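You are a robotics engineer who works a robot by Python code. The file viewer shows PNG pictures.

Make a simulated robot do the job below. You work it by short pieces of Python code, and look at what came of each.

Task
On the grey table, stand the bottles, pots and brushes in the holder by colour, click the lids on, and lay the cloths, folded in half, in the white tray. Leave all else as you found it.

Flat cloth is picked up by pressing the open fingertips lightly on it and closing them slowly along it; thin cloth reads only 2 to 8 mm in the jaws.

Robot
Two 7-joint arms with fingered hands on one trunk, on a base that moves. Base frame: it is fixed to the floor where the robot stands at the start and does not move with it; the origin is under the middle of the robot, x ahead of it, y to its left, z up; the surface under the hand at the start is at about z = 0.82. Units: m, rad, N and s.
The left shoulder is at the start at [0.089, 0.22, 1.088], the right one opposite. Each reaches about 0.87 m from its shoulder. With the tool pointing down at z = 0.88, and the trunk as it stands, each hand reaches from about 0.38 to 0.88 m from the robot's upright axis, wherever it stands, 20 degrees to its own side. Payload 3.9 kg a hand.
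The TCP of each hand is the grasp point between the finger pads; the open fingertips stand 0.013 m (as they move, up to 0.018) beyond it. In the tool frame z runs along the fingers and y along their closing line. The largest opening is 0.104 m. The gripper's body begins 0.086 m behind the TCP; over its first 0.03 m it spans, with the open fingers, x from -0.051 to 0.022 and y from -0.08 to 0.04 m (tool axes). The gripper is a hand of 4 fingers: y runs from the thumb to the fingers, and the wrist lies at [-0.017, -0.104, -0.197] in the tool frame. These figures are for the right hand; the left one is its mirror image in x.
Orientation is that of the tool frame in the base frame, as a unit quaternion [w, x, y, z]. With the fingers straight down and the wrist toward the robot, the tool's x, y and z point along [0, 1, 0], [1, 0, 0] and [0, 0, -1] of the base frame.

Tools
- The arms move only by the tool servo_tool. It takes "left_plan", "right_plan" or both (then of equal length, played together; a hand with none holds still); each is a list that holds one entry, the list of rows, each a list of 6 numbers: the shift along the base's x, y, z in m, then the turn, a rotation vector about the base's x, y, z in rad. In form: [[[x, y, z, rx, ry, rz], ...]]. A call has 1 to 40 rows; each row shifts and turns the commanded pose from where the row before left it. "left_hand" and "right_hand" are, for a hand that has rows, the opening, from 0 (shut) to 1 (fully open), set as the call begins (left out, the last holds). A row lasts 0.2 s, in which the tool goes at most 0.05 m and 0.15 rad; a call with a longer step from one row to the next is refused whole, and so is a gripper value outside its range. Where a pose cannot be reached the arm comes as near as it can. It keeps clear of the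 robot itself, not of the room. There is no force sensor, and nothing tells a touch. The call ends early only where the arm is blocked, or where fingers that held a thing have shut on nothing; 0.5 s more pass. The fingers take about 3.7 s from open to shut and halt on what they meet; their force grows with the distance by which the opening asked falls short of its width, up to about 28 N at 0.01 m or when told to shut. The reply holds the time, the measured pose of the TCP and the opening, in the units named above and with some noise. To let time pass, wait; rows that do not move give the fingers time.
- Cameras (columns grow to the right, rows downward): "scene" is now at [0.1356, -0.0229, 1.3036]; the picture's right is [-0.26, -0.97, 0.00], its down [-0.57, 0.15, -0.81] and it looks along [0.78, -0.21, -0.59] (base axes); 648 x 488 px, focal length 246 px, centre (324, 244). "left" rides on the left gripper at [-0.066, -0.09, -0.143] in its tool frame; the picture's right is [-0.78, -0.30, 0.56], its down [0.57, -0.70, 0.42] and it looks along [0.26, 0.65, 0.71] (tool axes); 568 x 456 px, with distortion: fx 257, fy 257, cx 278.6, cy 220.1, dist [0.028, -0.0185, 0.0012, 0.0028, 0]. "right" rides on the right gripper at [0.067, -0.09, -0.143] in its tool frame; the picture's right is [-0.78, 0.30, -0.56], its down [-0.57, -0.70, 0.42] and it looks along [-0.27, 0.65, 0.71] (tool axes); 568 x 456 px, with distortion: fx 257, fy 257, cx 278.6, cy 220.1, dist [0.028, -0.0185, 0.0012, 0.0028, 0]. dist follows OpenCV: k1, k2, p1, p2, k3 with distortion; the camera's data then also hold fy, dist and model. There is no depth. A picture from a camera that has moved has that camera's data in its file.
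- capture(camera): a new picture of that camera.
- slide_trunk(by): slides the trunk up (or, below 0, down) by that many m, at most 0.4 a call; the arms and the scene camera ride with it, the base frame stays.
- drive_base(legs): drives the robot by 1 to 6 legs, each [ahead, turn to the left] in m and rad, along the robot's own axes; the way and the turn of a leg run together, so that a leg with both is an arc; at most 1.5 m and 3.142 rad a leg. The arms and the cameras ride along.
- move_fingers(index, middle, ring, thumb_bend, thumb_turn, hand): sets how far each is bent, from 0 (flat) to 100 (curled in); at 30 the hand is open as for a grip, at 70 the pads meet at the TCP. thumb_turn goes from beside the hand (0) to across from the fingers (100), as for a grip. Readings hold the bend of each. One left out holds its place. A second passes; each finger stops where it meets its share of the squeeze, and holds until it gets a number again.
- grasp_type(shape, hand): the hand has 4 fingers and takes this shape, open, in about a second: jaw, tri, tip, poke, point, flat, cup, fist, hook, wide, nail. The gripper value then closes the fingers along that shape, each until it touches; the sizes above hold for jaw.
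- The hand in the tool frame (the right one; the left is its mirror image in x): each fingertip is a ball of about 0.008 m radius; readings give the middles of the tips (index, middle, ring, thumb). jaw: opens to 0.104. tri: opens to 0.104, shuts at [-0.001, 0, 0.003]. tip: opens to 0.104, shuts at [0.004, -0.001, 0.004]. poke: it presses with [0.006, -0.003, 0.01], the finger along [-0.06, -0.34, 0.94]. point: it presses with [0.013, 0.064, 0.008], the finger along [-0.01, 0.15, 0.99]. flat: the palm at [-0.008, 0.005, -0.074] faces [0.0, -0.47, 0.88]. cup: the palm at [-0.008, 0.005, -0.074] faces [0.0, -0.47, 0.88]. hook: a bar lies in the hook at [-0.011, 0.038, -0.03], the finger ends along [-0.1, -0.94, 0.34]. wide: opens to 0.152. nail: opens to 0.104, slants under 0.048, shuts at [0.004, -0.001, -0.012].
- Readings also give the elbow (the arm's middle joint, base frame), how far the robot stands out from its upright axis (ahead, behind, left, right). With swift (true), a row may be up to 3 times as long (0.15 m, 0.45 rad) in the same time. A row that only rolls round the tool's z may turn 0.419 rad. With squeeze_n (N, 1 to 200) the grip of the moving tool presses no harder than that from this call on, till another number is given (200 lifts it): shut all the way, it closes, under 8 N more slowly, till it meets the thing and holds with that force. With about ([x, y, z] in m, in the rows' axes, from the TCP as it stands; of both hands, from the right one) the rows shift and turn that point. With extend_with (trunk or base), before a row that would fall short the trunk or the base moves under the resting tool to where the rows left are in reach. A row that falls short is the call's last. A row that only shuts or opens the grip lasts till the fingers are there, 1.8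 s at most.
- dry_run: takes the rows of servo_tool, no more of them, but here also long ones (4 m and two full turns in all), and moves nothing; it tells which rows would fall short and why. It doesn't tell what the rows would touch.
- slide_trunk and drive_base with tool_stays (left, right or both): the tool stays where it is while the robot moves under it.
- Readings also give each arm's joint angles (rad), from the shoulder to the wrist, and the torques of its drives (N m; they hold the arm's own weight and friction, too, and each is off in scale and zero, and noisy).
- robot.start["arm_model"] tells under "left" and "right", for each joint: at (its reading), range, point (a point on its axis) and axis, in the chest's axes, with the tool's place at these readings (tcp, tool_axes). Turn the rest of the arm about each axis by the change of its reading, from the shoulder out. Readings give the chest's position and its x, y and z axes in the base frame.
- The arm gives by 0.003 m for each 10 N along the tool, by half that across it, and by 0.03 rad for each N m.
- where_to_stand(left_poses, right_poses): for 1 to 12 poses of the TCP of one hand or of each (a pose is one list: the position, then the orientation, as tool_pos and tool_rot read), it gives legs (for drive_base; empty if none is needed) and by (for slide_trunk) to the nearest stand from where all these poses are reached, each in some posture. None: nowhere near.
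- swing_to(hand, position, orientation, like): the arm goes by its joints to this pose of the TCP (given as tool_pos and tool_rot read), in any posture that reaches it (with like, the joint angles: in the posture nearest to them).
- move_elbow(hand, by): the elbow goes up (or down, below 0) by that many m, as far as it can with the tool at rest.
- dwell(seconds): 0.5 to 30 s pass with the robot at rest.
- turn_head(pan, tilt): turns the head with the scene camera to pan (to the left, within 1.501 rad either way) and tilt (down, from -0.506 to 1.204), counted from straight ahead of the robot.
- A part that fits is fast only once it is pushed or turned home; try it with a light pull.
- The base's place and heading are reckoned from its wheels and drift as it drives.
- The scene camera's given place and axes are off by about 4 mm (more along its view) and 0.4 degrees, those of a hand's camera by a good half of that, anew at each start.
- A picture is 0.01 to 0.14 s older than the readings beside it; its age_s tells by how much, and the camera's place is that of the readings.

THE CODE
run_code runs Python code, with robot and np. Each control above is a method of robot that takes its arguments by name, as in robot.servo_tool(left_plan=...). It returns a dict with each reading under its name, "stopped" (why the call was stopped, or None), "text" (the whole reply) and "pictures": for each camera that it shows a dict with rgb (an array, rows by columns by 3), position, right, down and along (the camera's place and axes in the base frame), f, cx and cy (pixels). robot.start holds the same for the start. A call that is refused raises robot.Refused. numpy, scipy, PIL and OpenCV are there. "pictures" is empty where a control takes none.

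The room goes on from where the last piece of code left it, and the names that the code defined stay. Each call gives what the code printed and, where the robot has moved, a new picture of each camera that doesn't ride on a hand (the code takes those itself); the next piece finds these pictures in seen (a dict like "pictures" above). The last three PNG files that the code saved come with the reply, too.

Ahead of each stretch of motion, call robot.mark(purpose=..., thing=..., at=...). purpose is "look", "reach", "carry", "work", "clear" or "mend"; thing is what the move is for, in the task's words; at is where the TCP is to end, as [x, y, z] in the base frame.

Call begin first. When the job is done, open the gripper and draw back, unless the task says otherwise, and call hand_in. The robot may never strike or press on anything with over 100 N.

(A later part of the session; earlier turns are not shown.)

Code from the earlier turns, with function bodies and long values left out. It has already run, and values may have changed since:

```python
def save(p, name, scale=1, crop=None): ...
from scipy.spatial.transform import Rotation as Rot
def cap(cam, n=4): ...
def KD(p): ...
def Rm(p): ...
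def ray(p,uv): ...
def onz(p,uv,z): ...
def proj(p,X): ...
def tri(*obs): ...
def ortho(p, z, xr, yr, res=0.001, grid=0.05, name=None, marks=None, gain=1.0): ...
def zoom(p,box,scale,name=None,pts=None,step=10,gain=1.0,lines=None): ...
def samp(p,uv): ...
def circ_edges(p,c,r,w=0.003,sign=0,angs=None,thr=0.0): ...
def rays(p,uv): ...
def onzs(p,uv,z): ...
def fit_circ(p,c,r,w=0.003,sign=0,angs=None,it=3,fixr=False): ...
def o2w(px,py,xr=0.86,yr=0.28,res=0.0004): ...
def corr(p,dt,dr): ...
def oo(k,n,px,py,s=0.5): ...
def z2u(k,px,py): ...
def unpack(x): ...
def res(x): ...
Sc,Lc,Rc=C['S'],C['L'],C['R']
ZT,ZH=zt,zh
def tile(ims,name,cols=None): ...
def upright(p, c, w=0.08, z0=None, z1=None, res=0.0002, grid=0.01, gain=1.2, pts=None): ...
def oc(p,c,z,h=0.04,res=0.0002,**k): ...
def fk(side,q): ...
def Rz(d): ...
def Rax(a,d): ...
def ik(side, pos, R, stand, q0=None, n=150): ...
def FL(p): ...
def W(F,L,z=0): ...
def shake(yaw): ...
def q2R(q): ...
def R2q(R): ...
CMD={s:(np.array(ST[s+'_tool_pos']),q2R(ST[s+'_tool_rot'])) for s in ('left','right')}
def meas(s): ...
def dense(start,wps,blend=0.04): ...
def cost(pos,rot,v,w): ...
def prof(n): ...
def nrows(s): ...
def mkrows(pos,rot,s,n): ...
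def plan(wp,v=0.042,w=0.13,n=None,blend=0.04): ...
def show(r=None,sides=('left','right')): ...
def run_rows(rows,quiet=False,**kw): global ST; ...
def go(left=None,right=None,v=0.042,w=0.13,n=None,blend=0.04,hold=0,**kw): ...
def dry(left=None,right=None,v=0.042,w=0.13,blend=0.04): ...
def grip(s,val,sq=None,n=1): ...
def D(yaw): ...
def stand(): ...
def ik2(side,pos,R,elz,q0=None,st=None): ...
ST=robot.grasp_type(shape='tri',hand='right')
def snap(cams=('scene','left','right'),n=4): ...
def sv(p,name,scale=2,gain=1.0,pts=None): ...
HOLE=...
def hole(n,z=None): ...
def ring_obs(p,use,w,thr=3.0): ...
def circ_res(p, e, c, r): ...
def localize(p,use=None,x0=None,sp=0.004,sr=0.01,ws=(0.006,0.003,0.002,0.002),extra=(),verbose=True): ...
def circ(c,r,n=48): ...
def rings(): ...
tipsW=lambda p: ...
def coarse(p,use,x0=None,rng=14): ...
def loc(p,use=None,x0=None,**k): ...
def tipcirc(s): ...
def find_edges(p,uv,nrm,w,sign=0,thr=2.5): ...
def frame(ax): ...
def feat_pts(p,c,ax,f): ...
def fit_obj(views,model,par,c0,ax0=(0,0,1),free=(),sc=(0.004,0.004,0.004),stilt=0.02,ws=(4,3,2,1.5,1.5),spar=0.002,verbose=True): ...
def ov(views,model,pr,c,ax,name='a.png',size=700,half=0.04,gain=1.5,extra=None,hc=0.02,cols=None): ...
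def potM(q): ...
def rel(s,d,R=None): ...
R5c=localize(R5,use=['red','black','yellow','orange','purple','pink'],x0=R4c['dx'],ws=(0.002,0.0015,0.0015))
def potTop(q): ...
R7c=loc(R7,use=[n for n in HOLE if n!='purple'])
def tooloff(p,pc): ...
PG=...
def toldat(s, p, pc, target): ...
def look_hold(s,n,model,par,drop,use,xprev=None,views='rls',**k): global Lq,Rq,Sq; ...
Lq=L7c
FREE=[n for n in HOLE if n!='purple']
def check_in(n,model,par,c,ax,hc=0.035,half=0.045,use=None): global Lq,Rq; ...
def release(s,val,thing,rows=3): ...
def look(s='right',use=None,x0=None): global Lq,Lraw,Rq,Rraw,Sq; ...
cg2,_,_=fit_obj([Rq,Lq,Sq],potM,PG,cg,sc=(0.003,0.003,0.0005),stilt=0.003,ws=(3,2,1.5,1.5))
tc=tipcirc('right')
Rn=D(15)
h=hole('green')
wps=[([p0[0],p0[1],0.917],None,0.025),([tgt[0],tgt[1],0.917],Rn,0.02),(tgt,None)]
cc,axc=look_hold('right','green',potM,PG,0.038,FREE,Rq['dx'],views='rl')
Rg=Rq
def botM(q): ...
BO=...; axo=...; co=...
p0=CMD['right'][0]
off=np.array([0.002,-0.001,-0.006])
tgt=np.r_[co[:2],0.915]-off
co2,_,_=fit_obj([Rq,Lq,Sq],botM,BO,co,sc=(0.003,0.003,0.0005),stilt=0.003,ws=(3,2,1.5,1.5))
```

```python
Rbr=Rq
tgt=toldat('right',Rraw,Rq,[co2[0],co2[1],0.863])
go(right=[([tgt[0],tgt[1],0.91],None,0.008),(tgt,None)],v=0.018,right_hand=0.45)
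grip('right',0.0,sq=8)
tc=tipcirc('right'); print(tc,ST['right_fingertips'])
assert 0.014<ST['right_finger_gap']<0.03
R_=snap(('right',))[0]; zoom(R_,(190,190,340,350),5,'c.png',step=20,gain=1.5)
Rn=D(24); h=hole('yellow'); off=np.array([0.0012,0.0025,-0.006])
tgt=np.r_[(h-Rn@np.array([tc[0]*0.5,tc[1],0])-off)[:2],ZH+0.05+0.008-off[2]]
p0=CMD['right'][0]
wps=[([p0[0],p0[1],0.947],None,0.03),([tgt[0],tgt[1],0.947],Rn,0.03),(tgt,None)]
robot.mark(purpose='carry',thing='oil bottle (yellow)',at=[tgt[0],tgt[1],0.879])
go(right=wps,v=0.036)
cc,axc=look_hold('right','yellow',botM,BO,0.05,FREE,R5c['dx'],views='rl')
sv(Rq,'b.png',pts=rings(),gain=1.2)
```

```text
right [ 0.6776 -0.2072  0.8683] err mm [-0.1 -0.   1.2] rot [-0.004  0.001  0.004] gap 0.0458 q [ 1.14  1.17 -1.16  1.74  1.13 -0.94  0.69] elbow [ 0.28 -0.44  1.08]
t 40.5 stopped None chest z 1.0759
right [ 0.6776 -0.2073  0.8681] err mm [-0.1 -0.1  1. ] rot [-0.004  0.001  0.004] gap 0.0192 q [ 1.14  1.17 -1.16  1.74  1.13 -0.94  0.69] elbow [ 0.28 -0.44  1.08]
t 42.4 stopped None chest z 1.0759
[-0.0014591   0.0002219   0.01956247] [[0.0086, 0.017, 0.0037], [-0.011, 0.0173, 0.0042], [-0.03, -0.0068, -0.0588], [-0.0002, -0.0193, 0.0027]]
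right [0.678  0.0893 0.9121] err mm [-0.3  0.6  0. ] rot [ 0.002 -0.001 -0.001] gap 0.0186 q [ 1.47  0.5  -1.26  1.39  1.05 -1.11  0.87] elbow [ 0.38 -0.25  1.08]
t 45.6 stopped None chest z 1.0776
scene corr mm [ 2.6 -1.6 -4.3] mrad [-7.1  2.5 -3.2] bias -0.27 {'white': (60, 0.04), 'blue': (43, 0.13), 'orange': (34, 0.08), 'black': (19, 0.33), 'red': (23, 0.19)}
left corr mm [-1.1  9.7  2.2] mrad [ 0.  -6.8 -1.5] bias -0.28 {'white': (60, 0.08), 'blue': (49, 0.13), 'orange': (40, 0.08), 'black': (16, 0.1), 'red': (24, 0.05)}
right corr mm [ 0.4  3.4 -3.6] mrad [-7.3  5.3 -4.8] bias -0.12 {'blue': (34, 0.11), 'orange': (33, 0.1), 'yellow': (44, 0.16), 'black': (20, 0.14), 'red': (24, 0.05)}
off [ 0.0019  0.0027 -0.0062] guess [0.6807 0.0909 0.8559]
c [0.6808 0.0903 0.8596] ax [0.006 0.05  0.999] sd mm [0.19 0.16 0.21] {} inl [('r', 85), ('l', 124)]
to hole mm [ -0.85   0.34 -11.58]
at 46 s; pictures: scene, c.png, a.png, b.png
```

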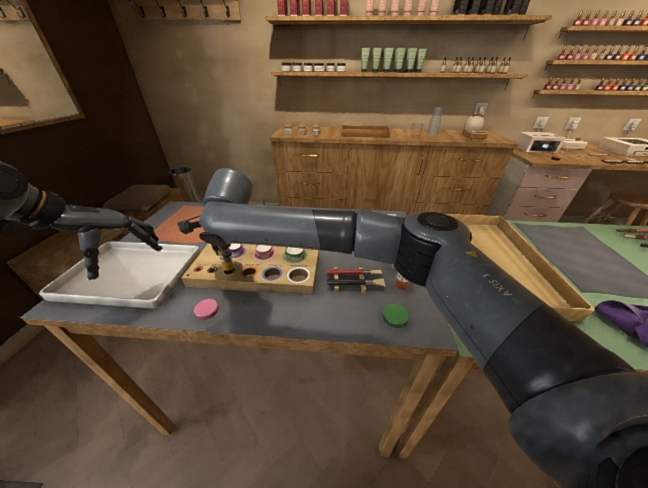

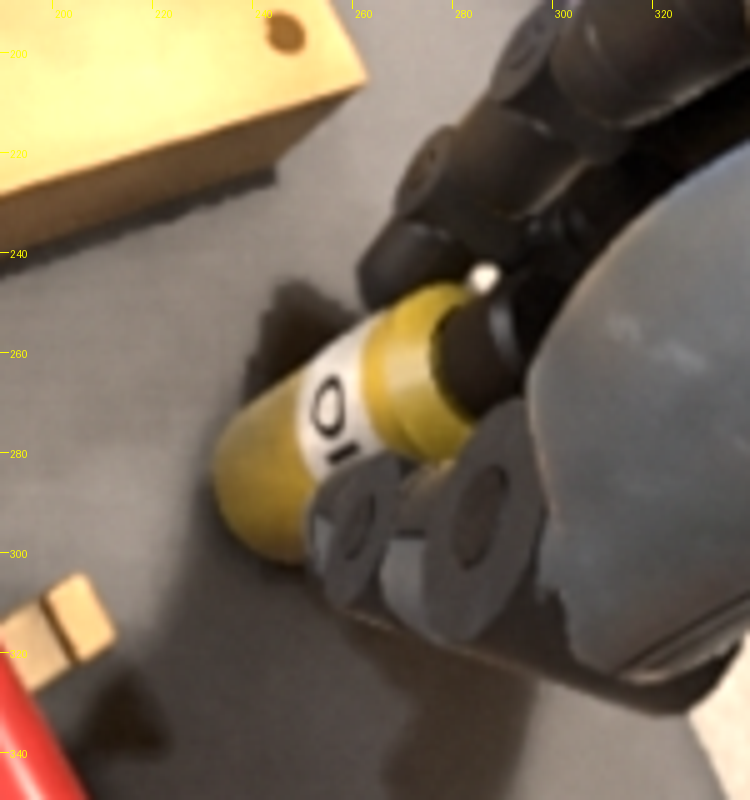

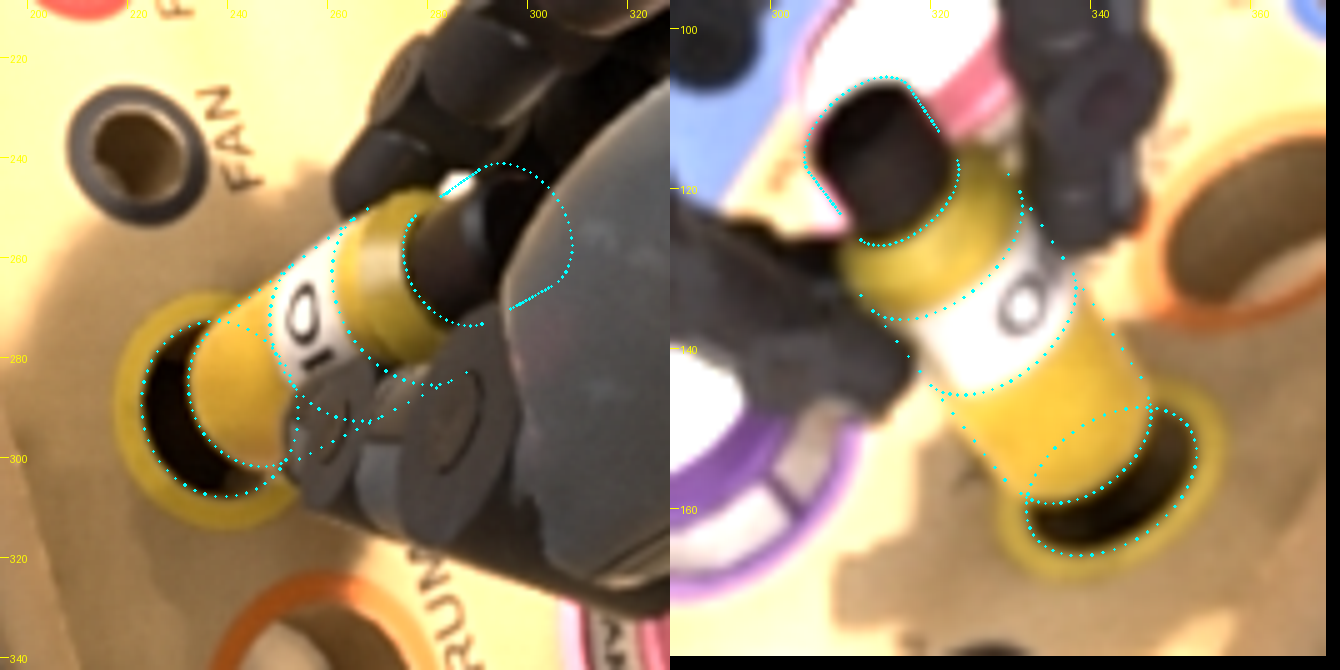

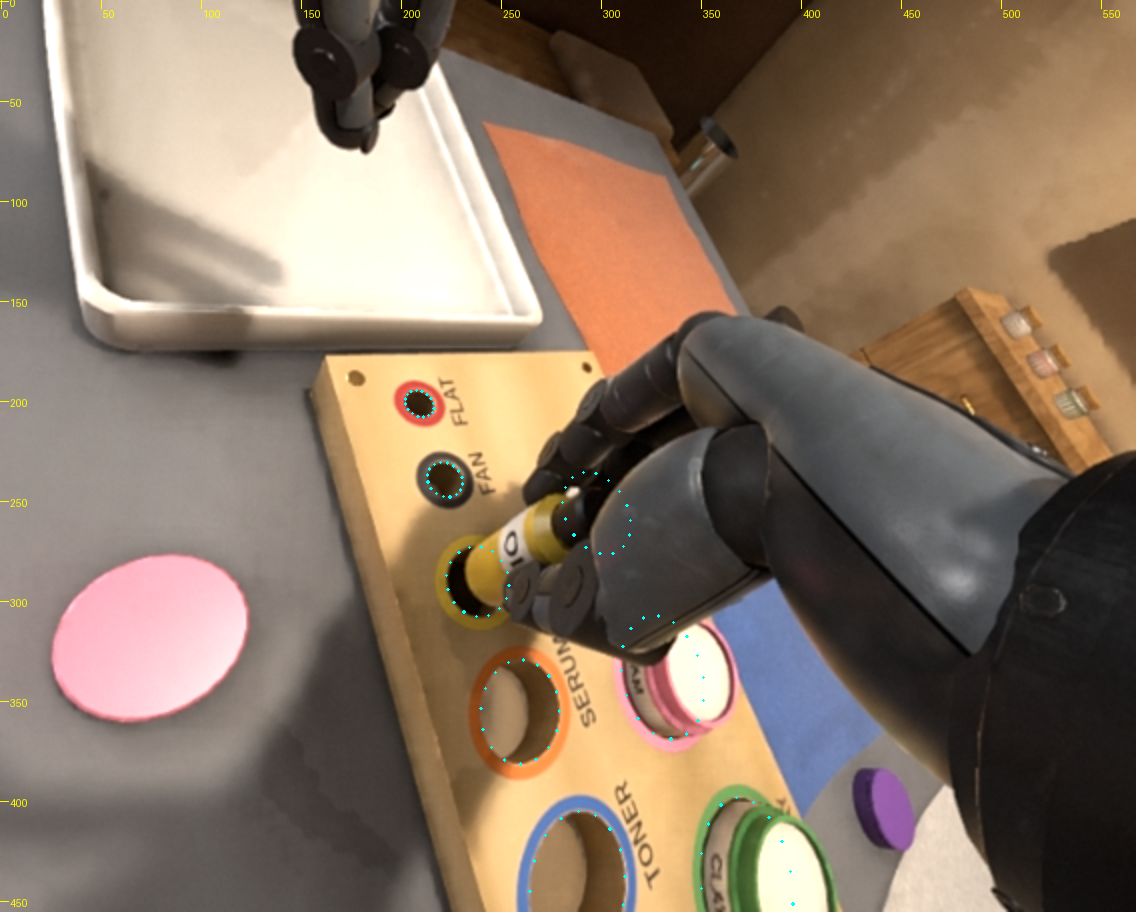

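```python
def align(s,c,ax,dst,k=1.0):
    p,R=CMD[s]; rv=np.cross(ax,[0,0,1.]); n=np.linalg.norm(rv); Rd=Rot.from_rotvec(rv/max(n,1e-9)*np.arcsin(n)*k).as_matrix()
    pt=meas(s)[0]+tooloff(Rraw if s=='right' else Lraw,Rq if s=='right' else Lq) if False else p+OFF[s]
    return (p+(np.array(dst)-c)+(Rd@(pt-c)-(pt-c)),Rd@R)
OFF={'right':np.array([0.002,0.002,-0.006]),'left':np.zeros(3)}
a=align('right',cc,axc,hole('yellow',ZH+0.005)); b=(a[0]+[0,0,-0.0295],None)
go(right=[a+(0.001,),b],v=0.007,w=0.03)
def botTop(q): return botM(q)[3:]
check_in('yellow',botTop,BO,hole('yellow',0.824),np.array([0,0,1.]),hc=0.05)
```

```text
right [0.6775 0.0868 0.8767] err mm [0.4 0.1 0.8] rot [-0.002 -0.001 -0.001] gap 0.0186 q [ 1.39  0.51 -1.27  1.42  0.98 -1.03  0.91] elbow [ 0.38 -0.26  1.06]
t 47.5 stopped None chest z 1.0776
c [0.6804 0.0892 0.8241] ax [-0.001  0.007  1.   ] sd mm [0.63 0.63 0.31] {} inl [('r', 36), ('l', 62)]
to hole mm [-0.43  1.45 24.  ]
at 48 s; pictures: scene, a.png
```

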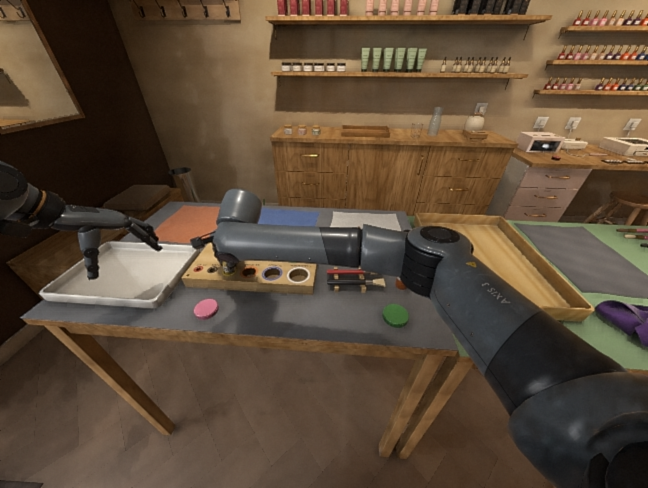

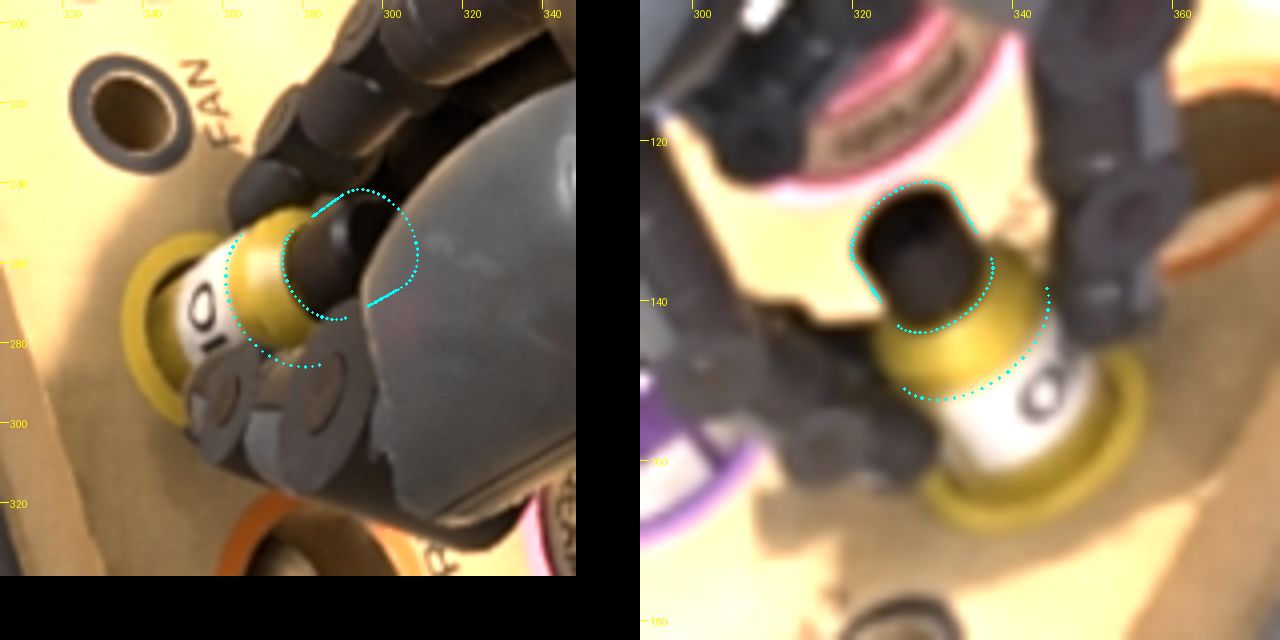

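```python
release('right',0.42,'oil bottle (yellow)')
FREE.remove('yellow')
p0=CMD['right'][0]; off=np.array([0.000,-0.003,-0.005])
tgt=np.r_[0.615,-0.391,0.962]-off
robot.mark(purpose='reach',thing='cleanser bottle (white)',at=[tgt[0],tgt[1],0.899])
wps=[([p0[0],p0[1],0.945],None,0.03),([tgt[0]+0.01,tgt[1]+0.1,0.975],D(20),0.05),(tgt,D(20))]
go(right=wps,right_hand=0.72)
look(x0=np.array([0,-0.002,-0.001,-0.003,0.011,-0.001]))
sv(Rq,'b.png',pts=rings(),gain=1.2); zoom(Sq,(340,200,460,300),8,'a.png')
```

```text
right [ 0.6154 -0.3884  0.968 ] err mm [ 0.4 -0.4  1. ] rot [-0.002 -0.003 -0.001] gap 0.0768 q [ 1.07  1.64 -0.94  1.77  1.72 -0.97  0.07] elbow [ 0.17 -0.49  1.14]
t 52.7 stopped None chest z 1.0759
scene corr mm [ 2.6 -1.5 -4.3] mrad [-7.4  2.7 -2.7] bias -0.29 {'white': (60, 0.06), 'blue': (42, 0.1), 'orange': (58, 0.12), 'black': (21, 0.26), 'red': (24, 0.25)}
left corr mm [-1.1  9.4  2.6] mrad [ 0.8 -6.2 -1.2] bias -0.28 {'white': (60, 0.07), 'blue': (50, 0.16), 'orange': (60, 0.07), 'black': (22, 0.11), 'red': (24, 0.07)}
right corr mm [ 0.1 -4.3 -0.7] mrad [-2.   8.3  0.6] bias -0.11 {'white': (41, 0.05), 'blue': (33, 0.12)}
off [ 0.0013 -0.0038 -0.0037]
at 53 s; pictures: scene, b.png, a.png
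```

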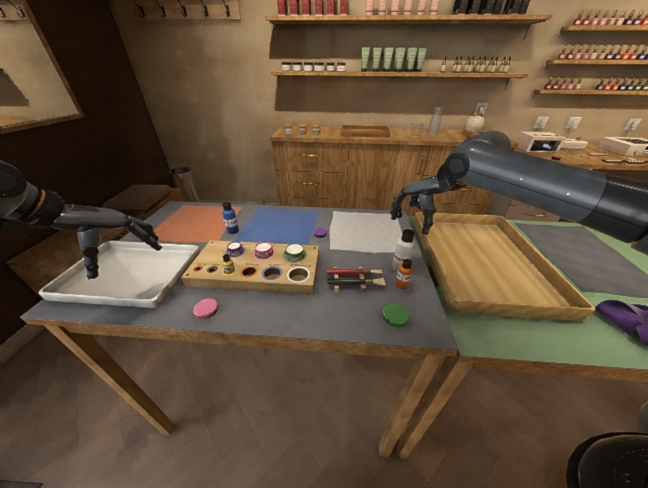

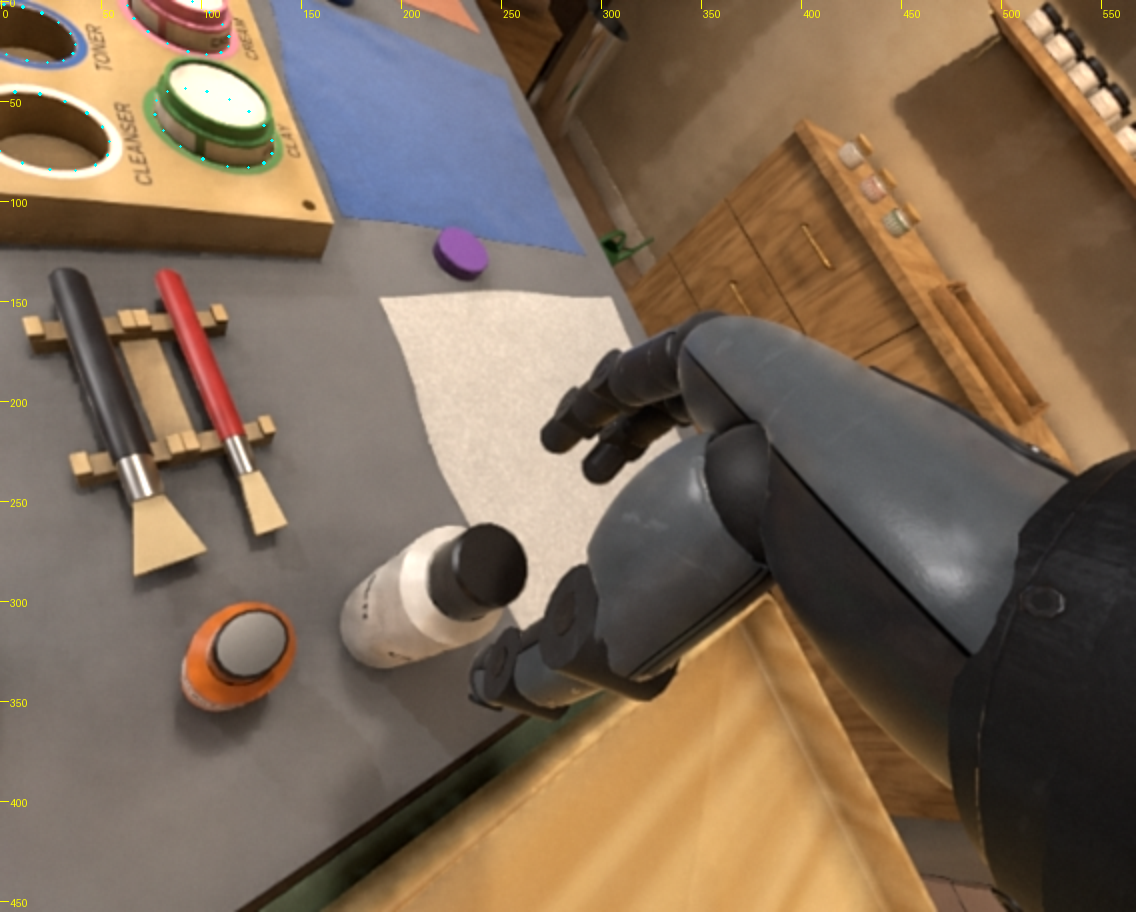

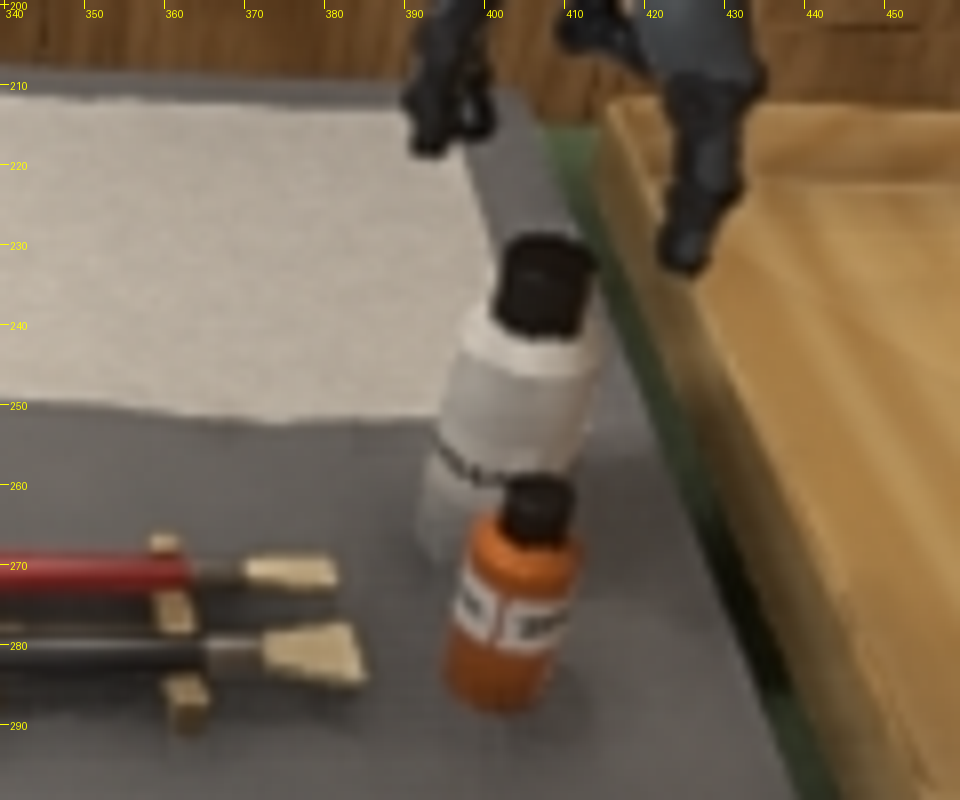

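```python
Rbr2=Rq; Sbr=Sq
def clM(q): return [('c',q['rb'],0.0,'near'),('s',q['r'],0.003,q['hs']-0.003),('c',q['r'],q['hs'],'near'),('c',q['rc'],q['H'],'far',1),('s',q['rc'],q['hc']+0.005,q['H'],1),('c',q['rc'],q['hc'],'near',1)]
BC=dict(r=0.0243,rb=0.0235,hs=0.087,rc=0.0152,H=0.119,hc=0.097)
cw,axw,BC=fit_obj([Rq,Sq,Rc],clM,BC,[0.615,-0.391,ZT],free=list(BC),sc=(0.003,0.003,0.0005),stilt=0.003,ws=(3,2,1.5,1.5))
ov([Rq,Sq,Rc],clM,BC,cw,axw,'a.png',size=500,half=0.07,hc=0.06,gain=1.2)
BS=dict(r=0.017,rb=0.0165,hs=0.057,h1=0.032,h2=0.055,rc=0.0105,H=0.082,hc=0.068)
cs,axs_,BS=fit_obj([Rq,Sq,Rc],botM,BS,[0.541,-0.352,ZT],free=[k for k in BS if k!='hs'],sc=(0.003,0.003,0.0005),stilt=0.003,ws=(3,2,1.5,1.5))
ov([Rq,Sq,Rc],botM,BS,cs,axs_,'b.png',size=500,half=0.05,hc=0.04,gain=1.2)
def brM(q): return [('s',q['r'],0.004,0.045),('s',q['r'],0.048,0.095)]
BR={}
for n,e0,e1,r in (('red',[0.6271,-0.1678,0.8335],[0.6002,-0.2659,0.8335],0.0055),('black',[0.5879,-0.1562,0.835],[0.5592,-0.2552,0.835],0.007)):
    e0=np.array(e0); a=np.array(e1)-e0; a/=np.linalg.norm(a)
    BR[n]=fit_obj([Rbr,Rbr2,Rc,Sbr],brM,dict(r=r),e0,a,free=['r'],ws=(3,2,1.5,1.5),stilt=0.03)
tile([ortho(Rbr,0.834,(0.54,0.645),(-0.28,-0.14),0.0002,grid=0.01,gain=1.3),ortho(Rbr2,0.834,(0.52,0.645),(-0.33,-0.14),0.00024,grid=0.01,gain=1.3)],'c.png')
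```

```text
c [ 0.6117 -0.3899  0.8137] ax [-0.001 -0.001  1.   ] sd mm [0.44 0.23 0.44] {'r': np.float64(23.76), 'rb': np.float64(24.01), 'hs': np.float64(88.67), 'rc': np.float64(16.51), 'H': np.float64(121.26), 'hc': np.float64(97.58)} inl [('r', 62), ('s', 103), ('r', 54)]
c [ 0.5415 -0.3546  0.8141] ax [0.    0.002 1.   ] sd mm [0.2  0.12 0.38] {'r': np.float64(17.44), 'rb': np.float64(16.65), 'h1': np.float64(31.01), 'h2': np.float64(53.3), 'rc': np.float64(11.84), 'H': np.float64(82.36), 'hc': np.float64(69.21)} inl [('r', 120), ('s', 136), ('r', 129)]
c [ 0.6261 -0.1675  0.8381] ax [-0.266 -0.964  0.005] sd mm [1.09 3.86 0.85] {'r': np.float64(5.78)} inl [('r', 45), ('r', 51), ('r', 29), ('s', 32)]
c [ 0.5887 -0.1564  0.8325] ax [-0.265 -0.964 -0.008] sd mm [1.07 3.86 0.61] {'r': np.float64(7.29)} inl [('r', 45), ('r', 34), ('r', 47), ('s', 28)]
at 53 s; pictures: a.png, b.png, c.png
```

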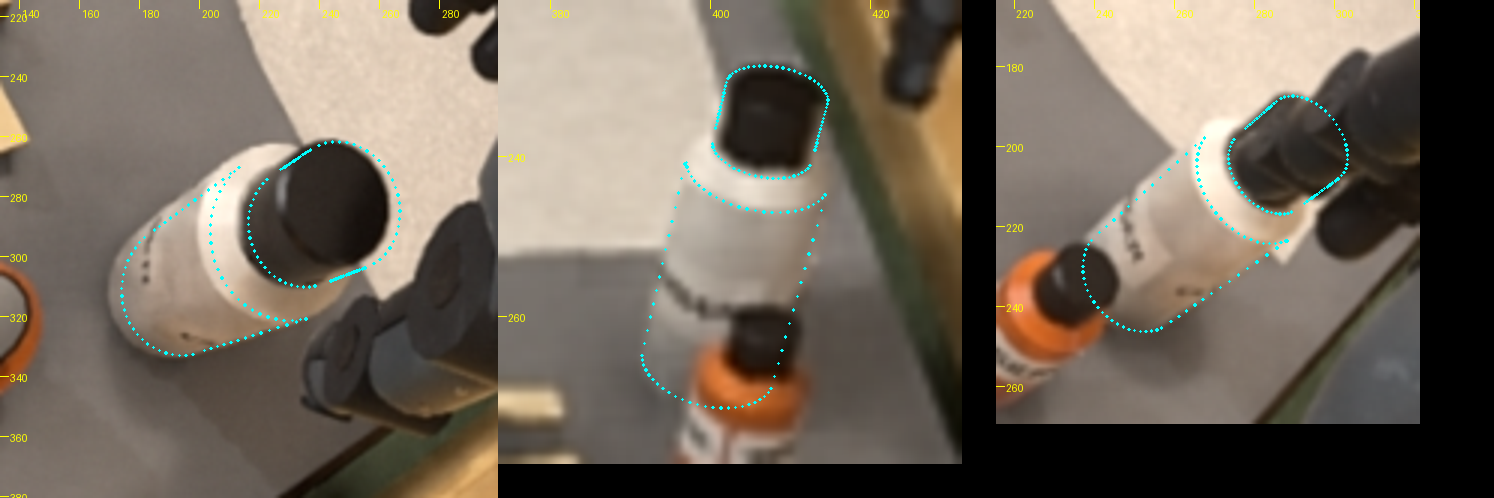

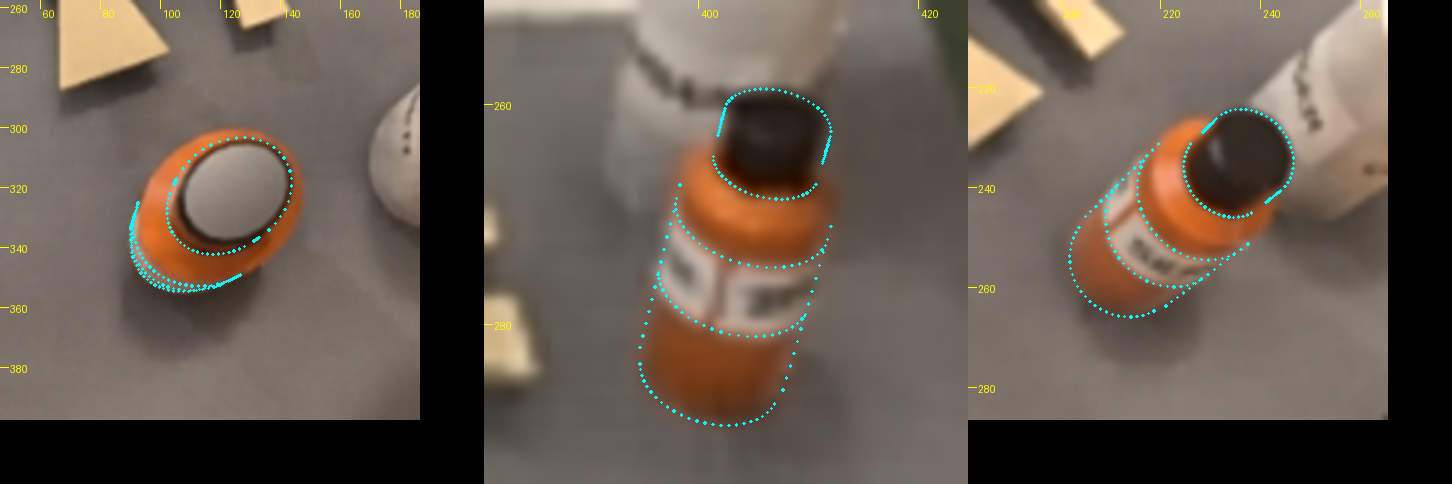

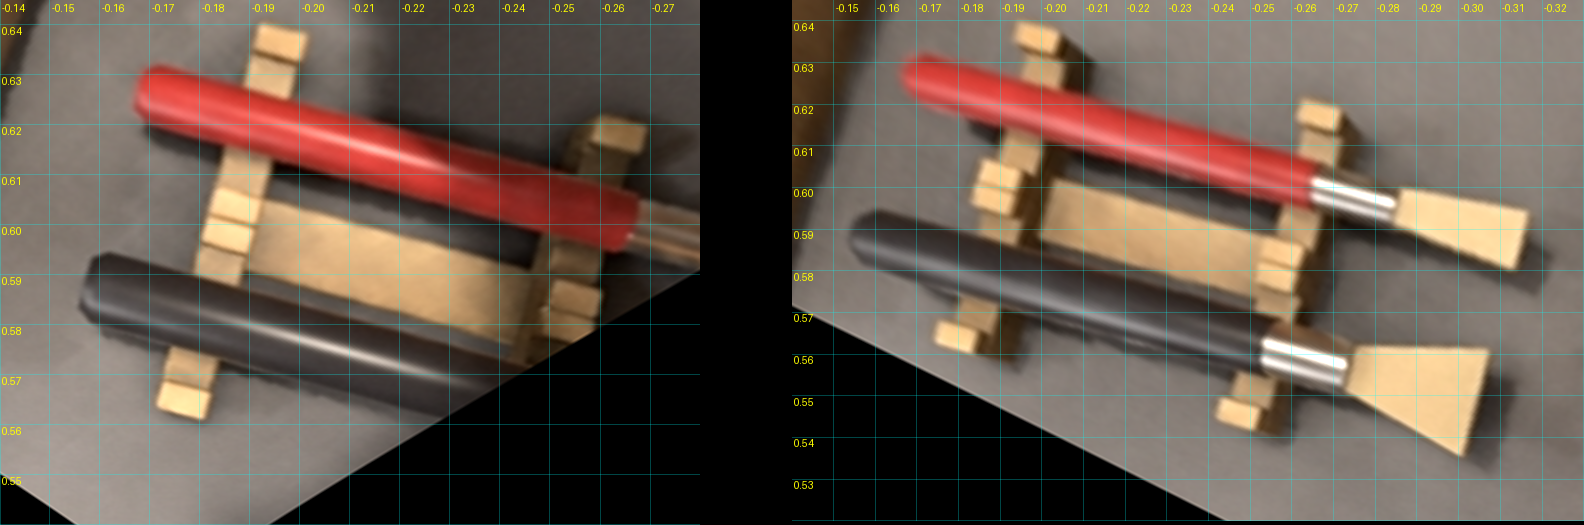

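```python
BC=dict(r=0.0243,rb=0.0235,hs=0.087,rc=0.016,H=0.120,hc=0.097)
cw,axw,BC=fit_obj([Rq,Sq],clM,BC,[0.609,-0.388,ZT],free=list(BC),sc=(0.003,0.003,0.0005),stilt=0.003,ws=(5,4,3,2,1.5,1.5))
ov([Rq,Sq,Rc],clM,BC,cw,axw,'a.png',size=500,half=0.07,hc=0.06,gain=1.2)
```

```text
c [ 0.6084 -0.3873  0.8143] ax [ 0.    -0.002  1.   ] sd mm [0.36 0.18 0.44] {'r': np.float64(24.53), 'rb': np.float64(24.17), 'hs': np.float64(92.28), 'rc': np.float64(17.14), 'H': np.float64(121.19), 'hc': np.float64(101.24)} inl [('r', 111), ('s', 104)]
at 53 s; pictures: a.png
```

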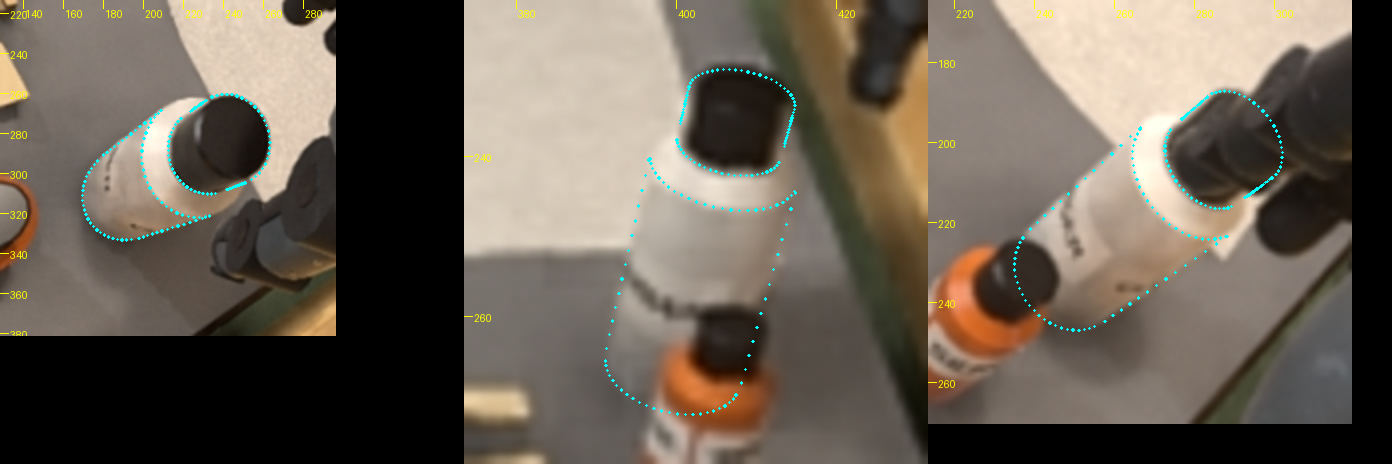

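```python
tgt=toldat('right',Rraw,Rq,[cw[0],cw[1],0.898])
go(right=[([tgt[0],tgt[1],0.955],None,0.008),(tgt,None)],v=0.02)
grip('right',0.0,sq=13)
tc=tipcirc('right'); print(tc,ST['right_fingertips'])
assert 0.036<ST['right_finger_gap']<0.052
R_=snap(('right',))[0]; zoom(R_,(190,190,340,350),5,'c.png',step=20,gain=1.5)
Rn=D(20); h=hole('white'); off=np.array([0.0015,0.0003,-0.0055])
tgt=np.r_[(h-Rn@np.array([tc[0]*0.3,tc[1],0])-off)[:2],ZH+0.0845+0.008-off[2]]
p0=CMD['right'][0]
wps=[([p0[0],p0[1],0.968],None,0.025),([tgt[0],tgt[1],0.968],Rn,0.025),(tgt,None)]
robot.mark(purpose='carry',thing='cleanser bottle (white)',at=[tgt[0],tgt[1],0.912])
go(right=wps,v=0.034)
cc,axc=look_hold('right','white',clM,BC,0.0845,FREE,R7c['dx'],views='rls')
sv(Rq,'b.png',pts=rings(),gain=1.2)
```

```text
right [ 0.6073 -0.3828  0.9021] err mm [0.4 0.5 0.9] rot [-0.002 -0.003 -0.001] gap 0.0768 q [ 0.95  1.65 -0.98  1.84  1.63 -0.81  0.12] elbow [ 0.17 -0.5   1.13]
t 54.2 stopped None chest z 1.0759
right [ 0.6069 -0.383   0.9024] err mm [-0.   0.3  1.2] rot [-0.002 -0.003 -0.001] gap 0.0378 q [ 0.95  1.65 -0.98  1.84  1.63 -0.81  0.12] elbow [ 0.17 -0.5   1.13]
t 56.9 stopped None chest z 1.0759
[-0.00168625 -0.0036001   0.02922399] [[0.009, 0.0236, 0.0037], [-0.011, 0.0241, 0.0043], [-0.0296, -0.0068, -0.061], [-0.0005, -0.0328, 0.0022]]
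right [ 0.62   -0.0846  0.9465] err mm [0.5 0.3 0.4] rot [-0.003 -0.     0.002] gap 0.0378 q [ 1.29  1.08 -1.11  1.96  1.13 -1.18  0.88] elbow [ 0.31 -0.41  1.1 ]
t 59.9 stopped None chest z 1.076
scene corr mm [ 2.7 -1.5 -4.3] mrad [-7.4  2.6 -2.7] bias -0.28 {'blue': (41, 0.1), 'orange': (57, 0.09), 'black': (21, 0.32), 'red': (24, 0.27)}
left corr mm [-1.3  9.7  2.3] mrad [-0.2 -7.3 -0.9] bias -0.28 {'blue': (49, 0.11), 'orange': (60, 0.06), 'black': (23, 0.12), 'red': (24, 0.05)}
right corr mm [-0.5  0.8 -1.8] mrad [-5.5  5.7 -3.7] bias -0.17 {'white': (36, 0.11), 'blue': (56, 0.09), 'orange': (60, 0.11), 'black': (23, 0.11), 'red': (24, 0.13)}
off [ 0.001   0.0003 -0.0044] guess [ 0.6186 -0.0874  0.8576]
c [ 0.62   -0.0853  0.86  ] ax [-0.011 -0.002  1.   ] sd mm [0.18 0.18 0.33] {} inl [('r', 86), ('l', 27), ('s', 80)]
to hole mm [ -2.13  -0.95 -11.97]
at 60 s; pictures: scene, c.png, a.png, b.png
```

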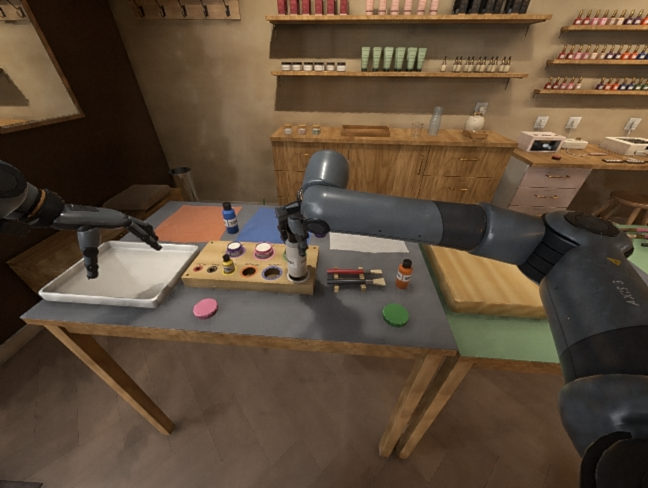

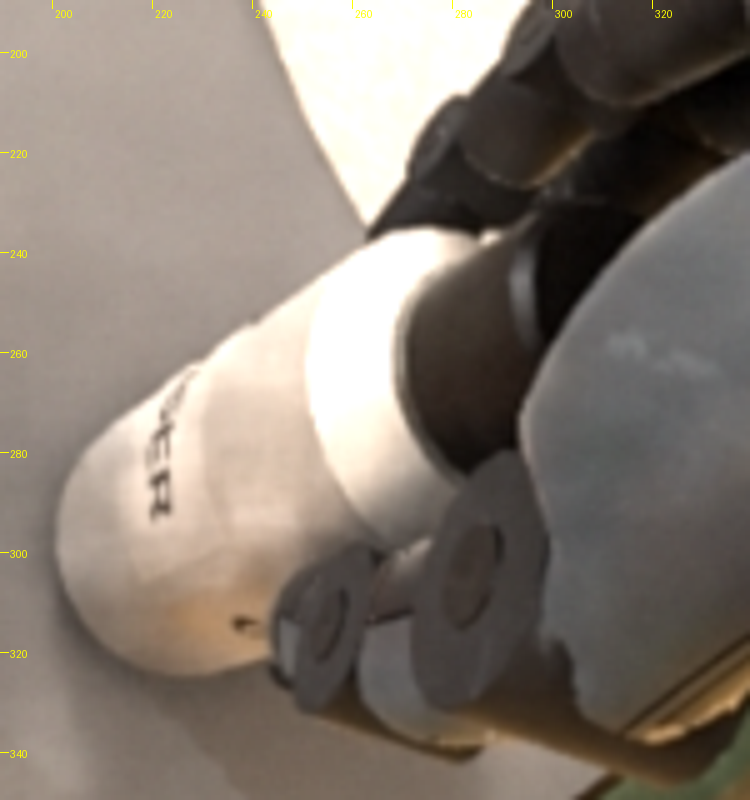

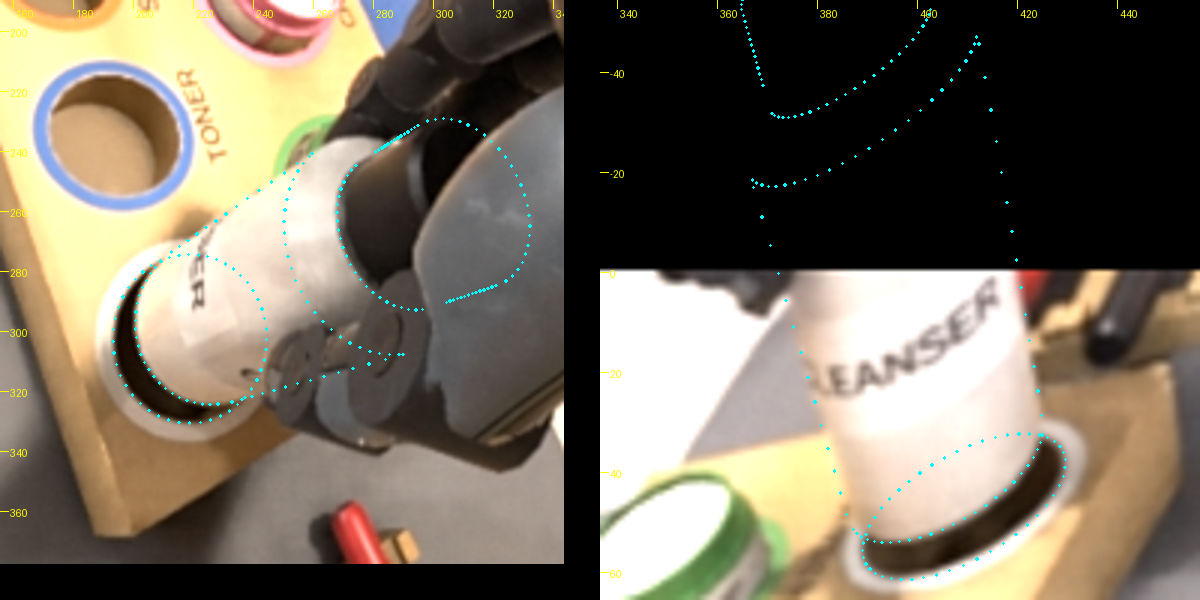

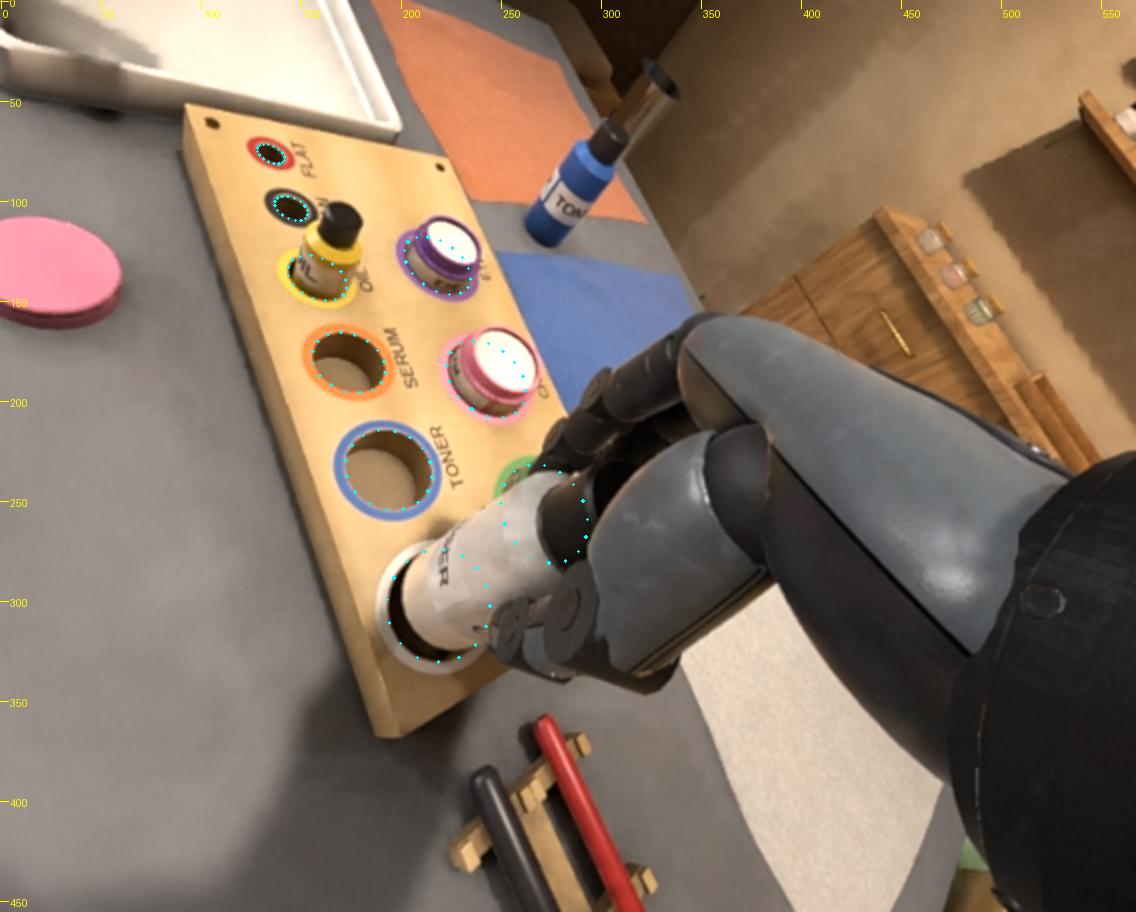

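```python
Lq=localize(Lq0:=snap(('left',))[0],x0=Lq['dx'],ws=(0.002,0.0015),use=FREE)
def footM(q): return [('c',q['rb'],0.0,'near',-1),('s',q['r'],0.003,0.06)]
c2,ax2,B2=fit_obj([Rq,Lq,Sq],footM,BC,cc,axc,free=['r','rb'],ws=(2,1.5,1.5),sc=(0.003,0.003,0.003),stilt=0.01)
print('to hole mm',((hole('white')-c2)*1000).round(2))
ov([Rq,Lq,Sq],footM,B2,c2,ax2,extra=circ(hole('white'),HOLE['white'][2]),half=0.04,hc=0.01,gain=1.1,size=520)
```

```text
left corr mm [-1.7  9.8  1.7] mrad [-0.6 -9.7 -2. ] bias -0.28 {'white': (39, 0.15), 'blue': (49, 0.13), 'orange': (58, 0.07), 'black': (19, 0.12), 'red': (24, 0.09)}
c [ 0.6196 -0.0853  0.8595] ax [-0.008  0.001  1.   ] sd mm [0.29 0.21 0.43] {'r': np.float64(24.2), 'rb': np.float64(23.66)} inl [('r', 41), ('l', 36), ('s', 47)]
to hole mm [ -1.78  -1.02 -11.39]
at 60 s; pictures: a.png
```

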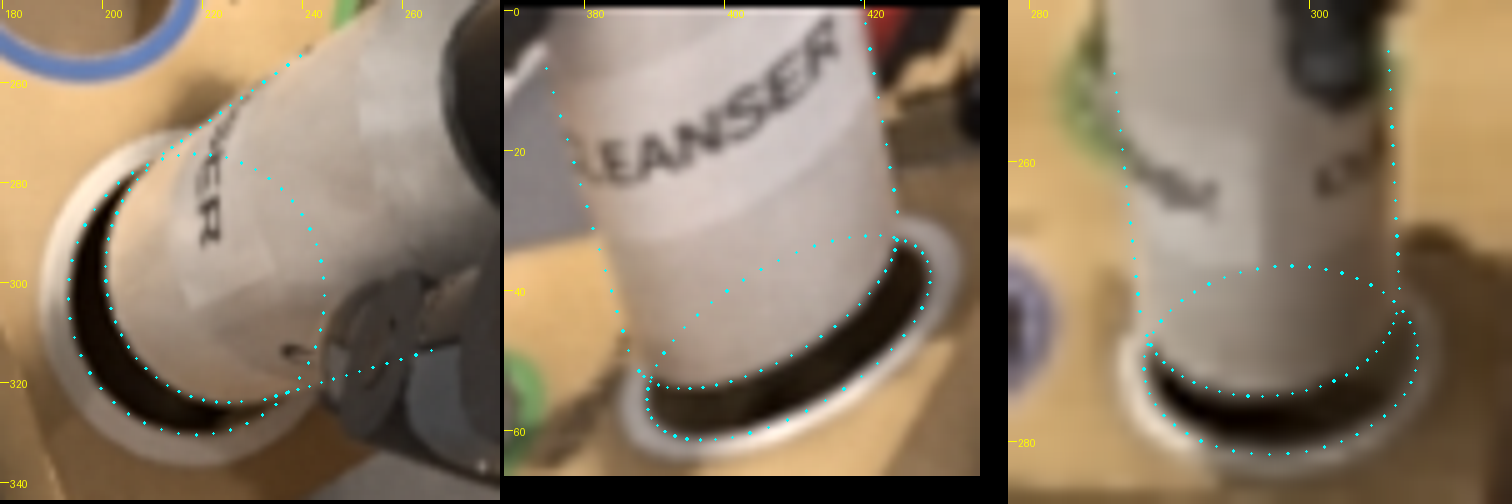

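```python
a=align('right',c2,ax2,hole('white',ZH+0.005),k=0.8); b=(a[0]+[0,0,-0.0295],None)
go(right=[a+(0.001,),b],v=0.007,w=0.03)
S_,L_,R_=snap()
tile([zoom(R_,(180,200,340,350),4,step=20,gain=1.2),zoom(L_,(350,0,460,100),6,step=20,gain=1.2)],'a.png'); print(ST['right_fingertips'])
```

```text
right [ 0.6185 -0.0861  0.9111] err mm [ 0.2 -0.1  0.9] rot [-0.001  0.001  0.004] gap 0.0378 q [ 1.23  1.07 -1.14  1.96  1.06 -1.13  0.9 ] elbow [ 0.31 -0.41  1.08]
t 61.7 stopped None chest z 1.076
[[0.009, 0.0236, 0.0037], [-0.0115, 0.0241, 0.003], [-0.0298, -0.005, -0.0641], [0.0, -0.0322, 0.0032]]
at 62 s; pictures: scene, a.png
```

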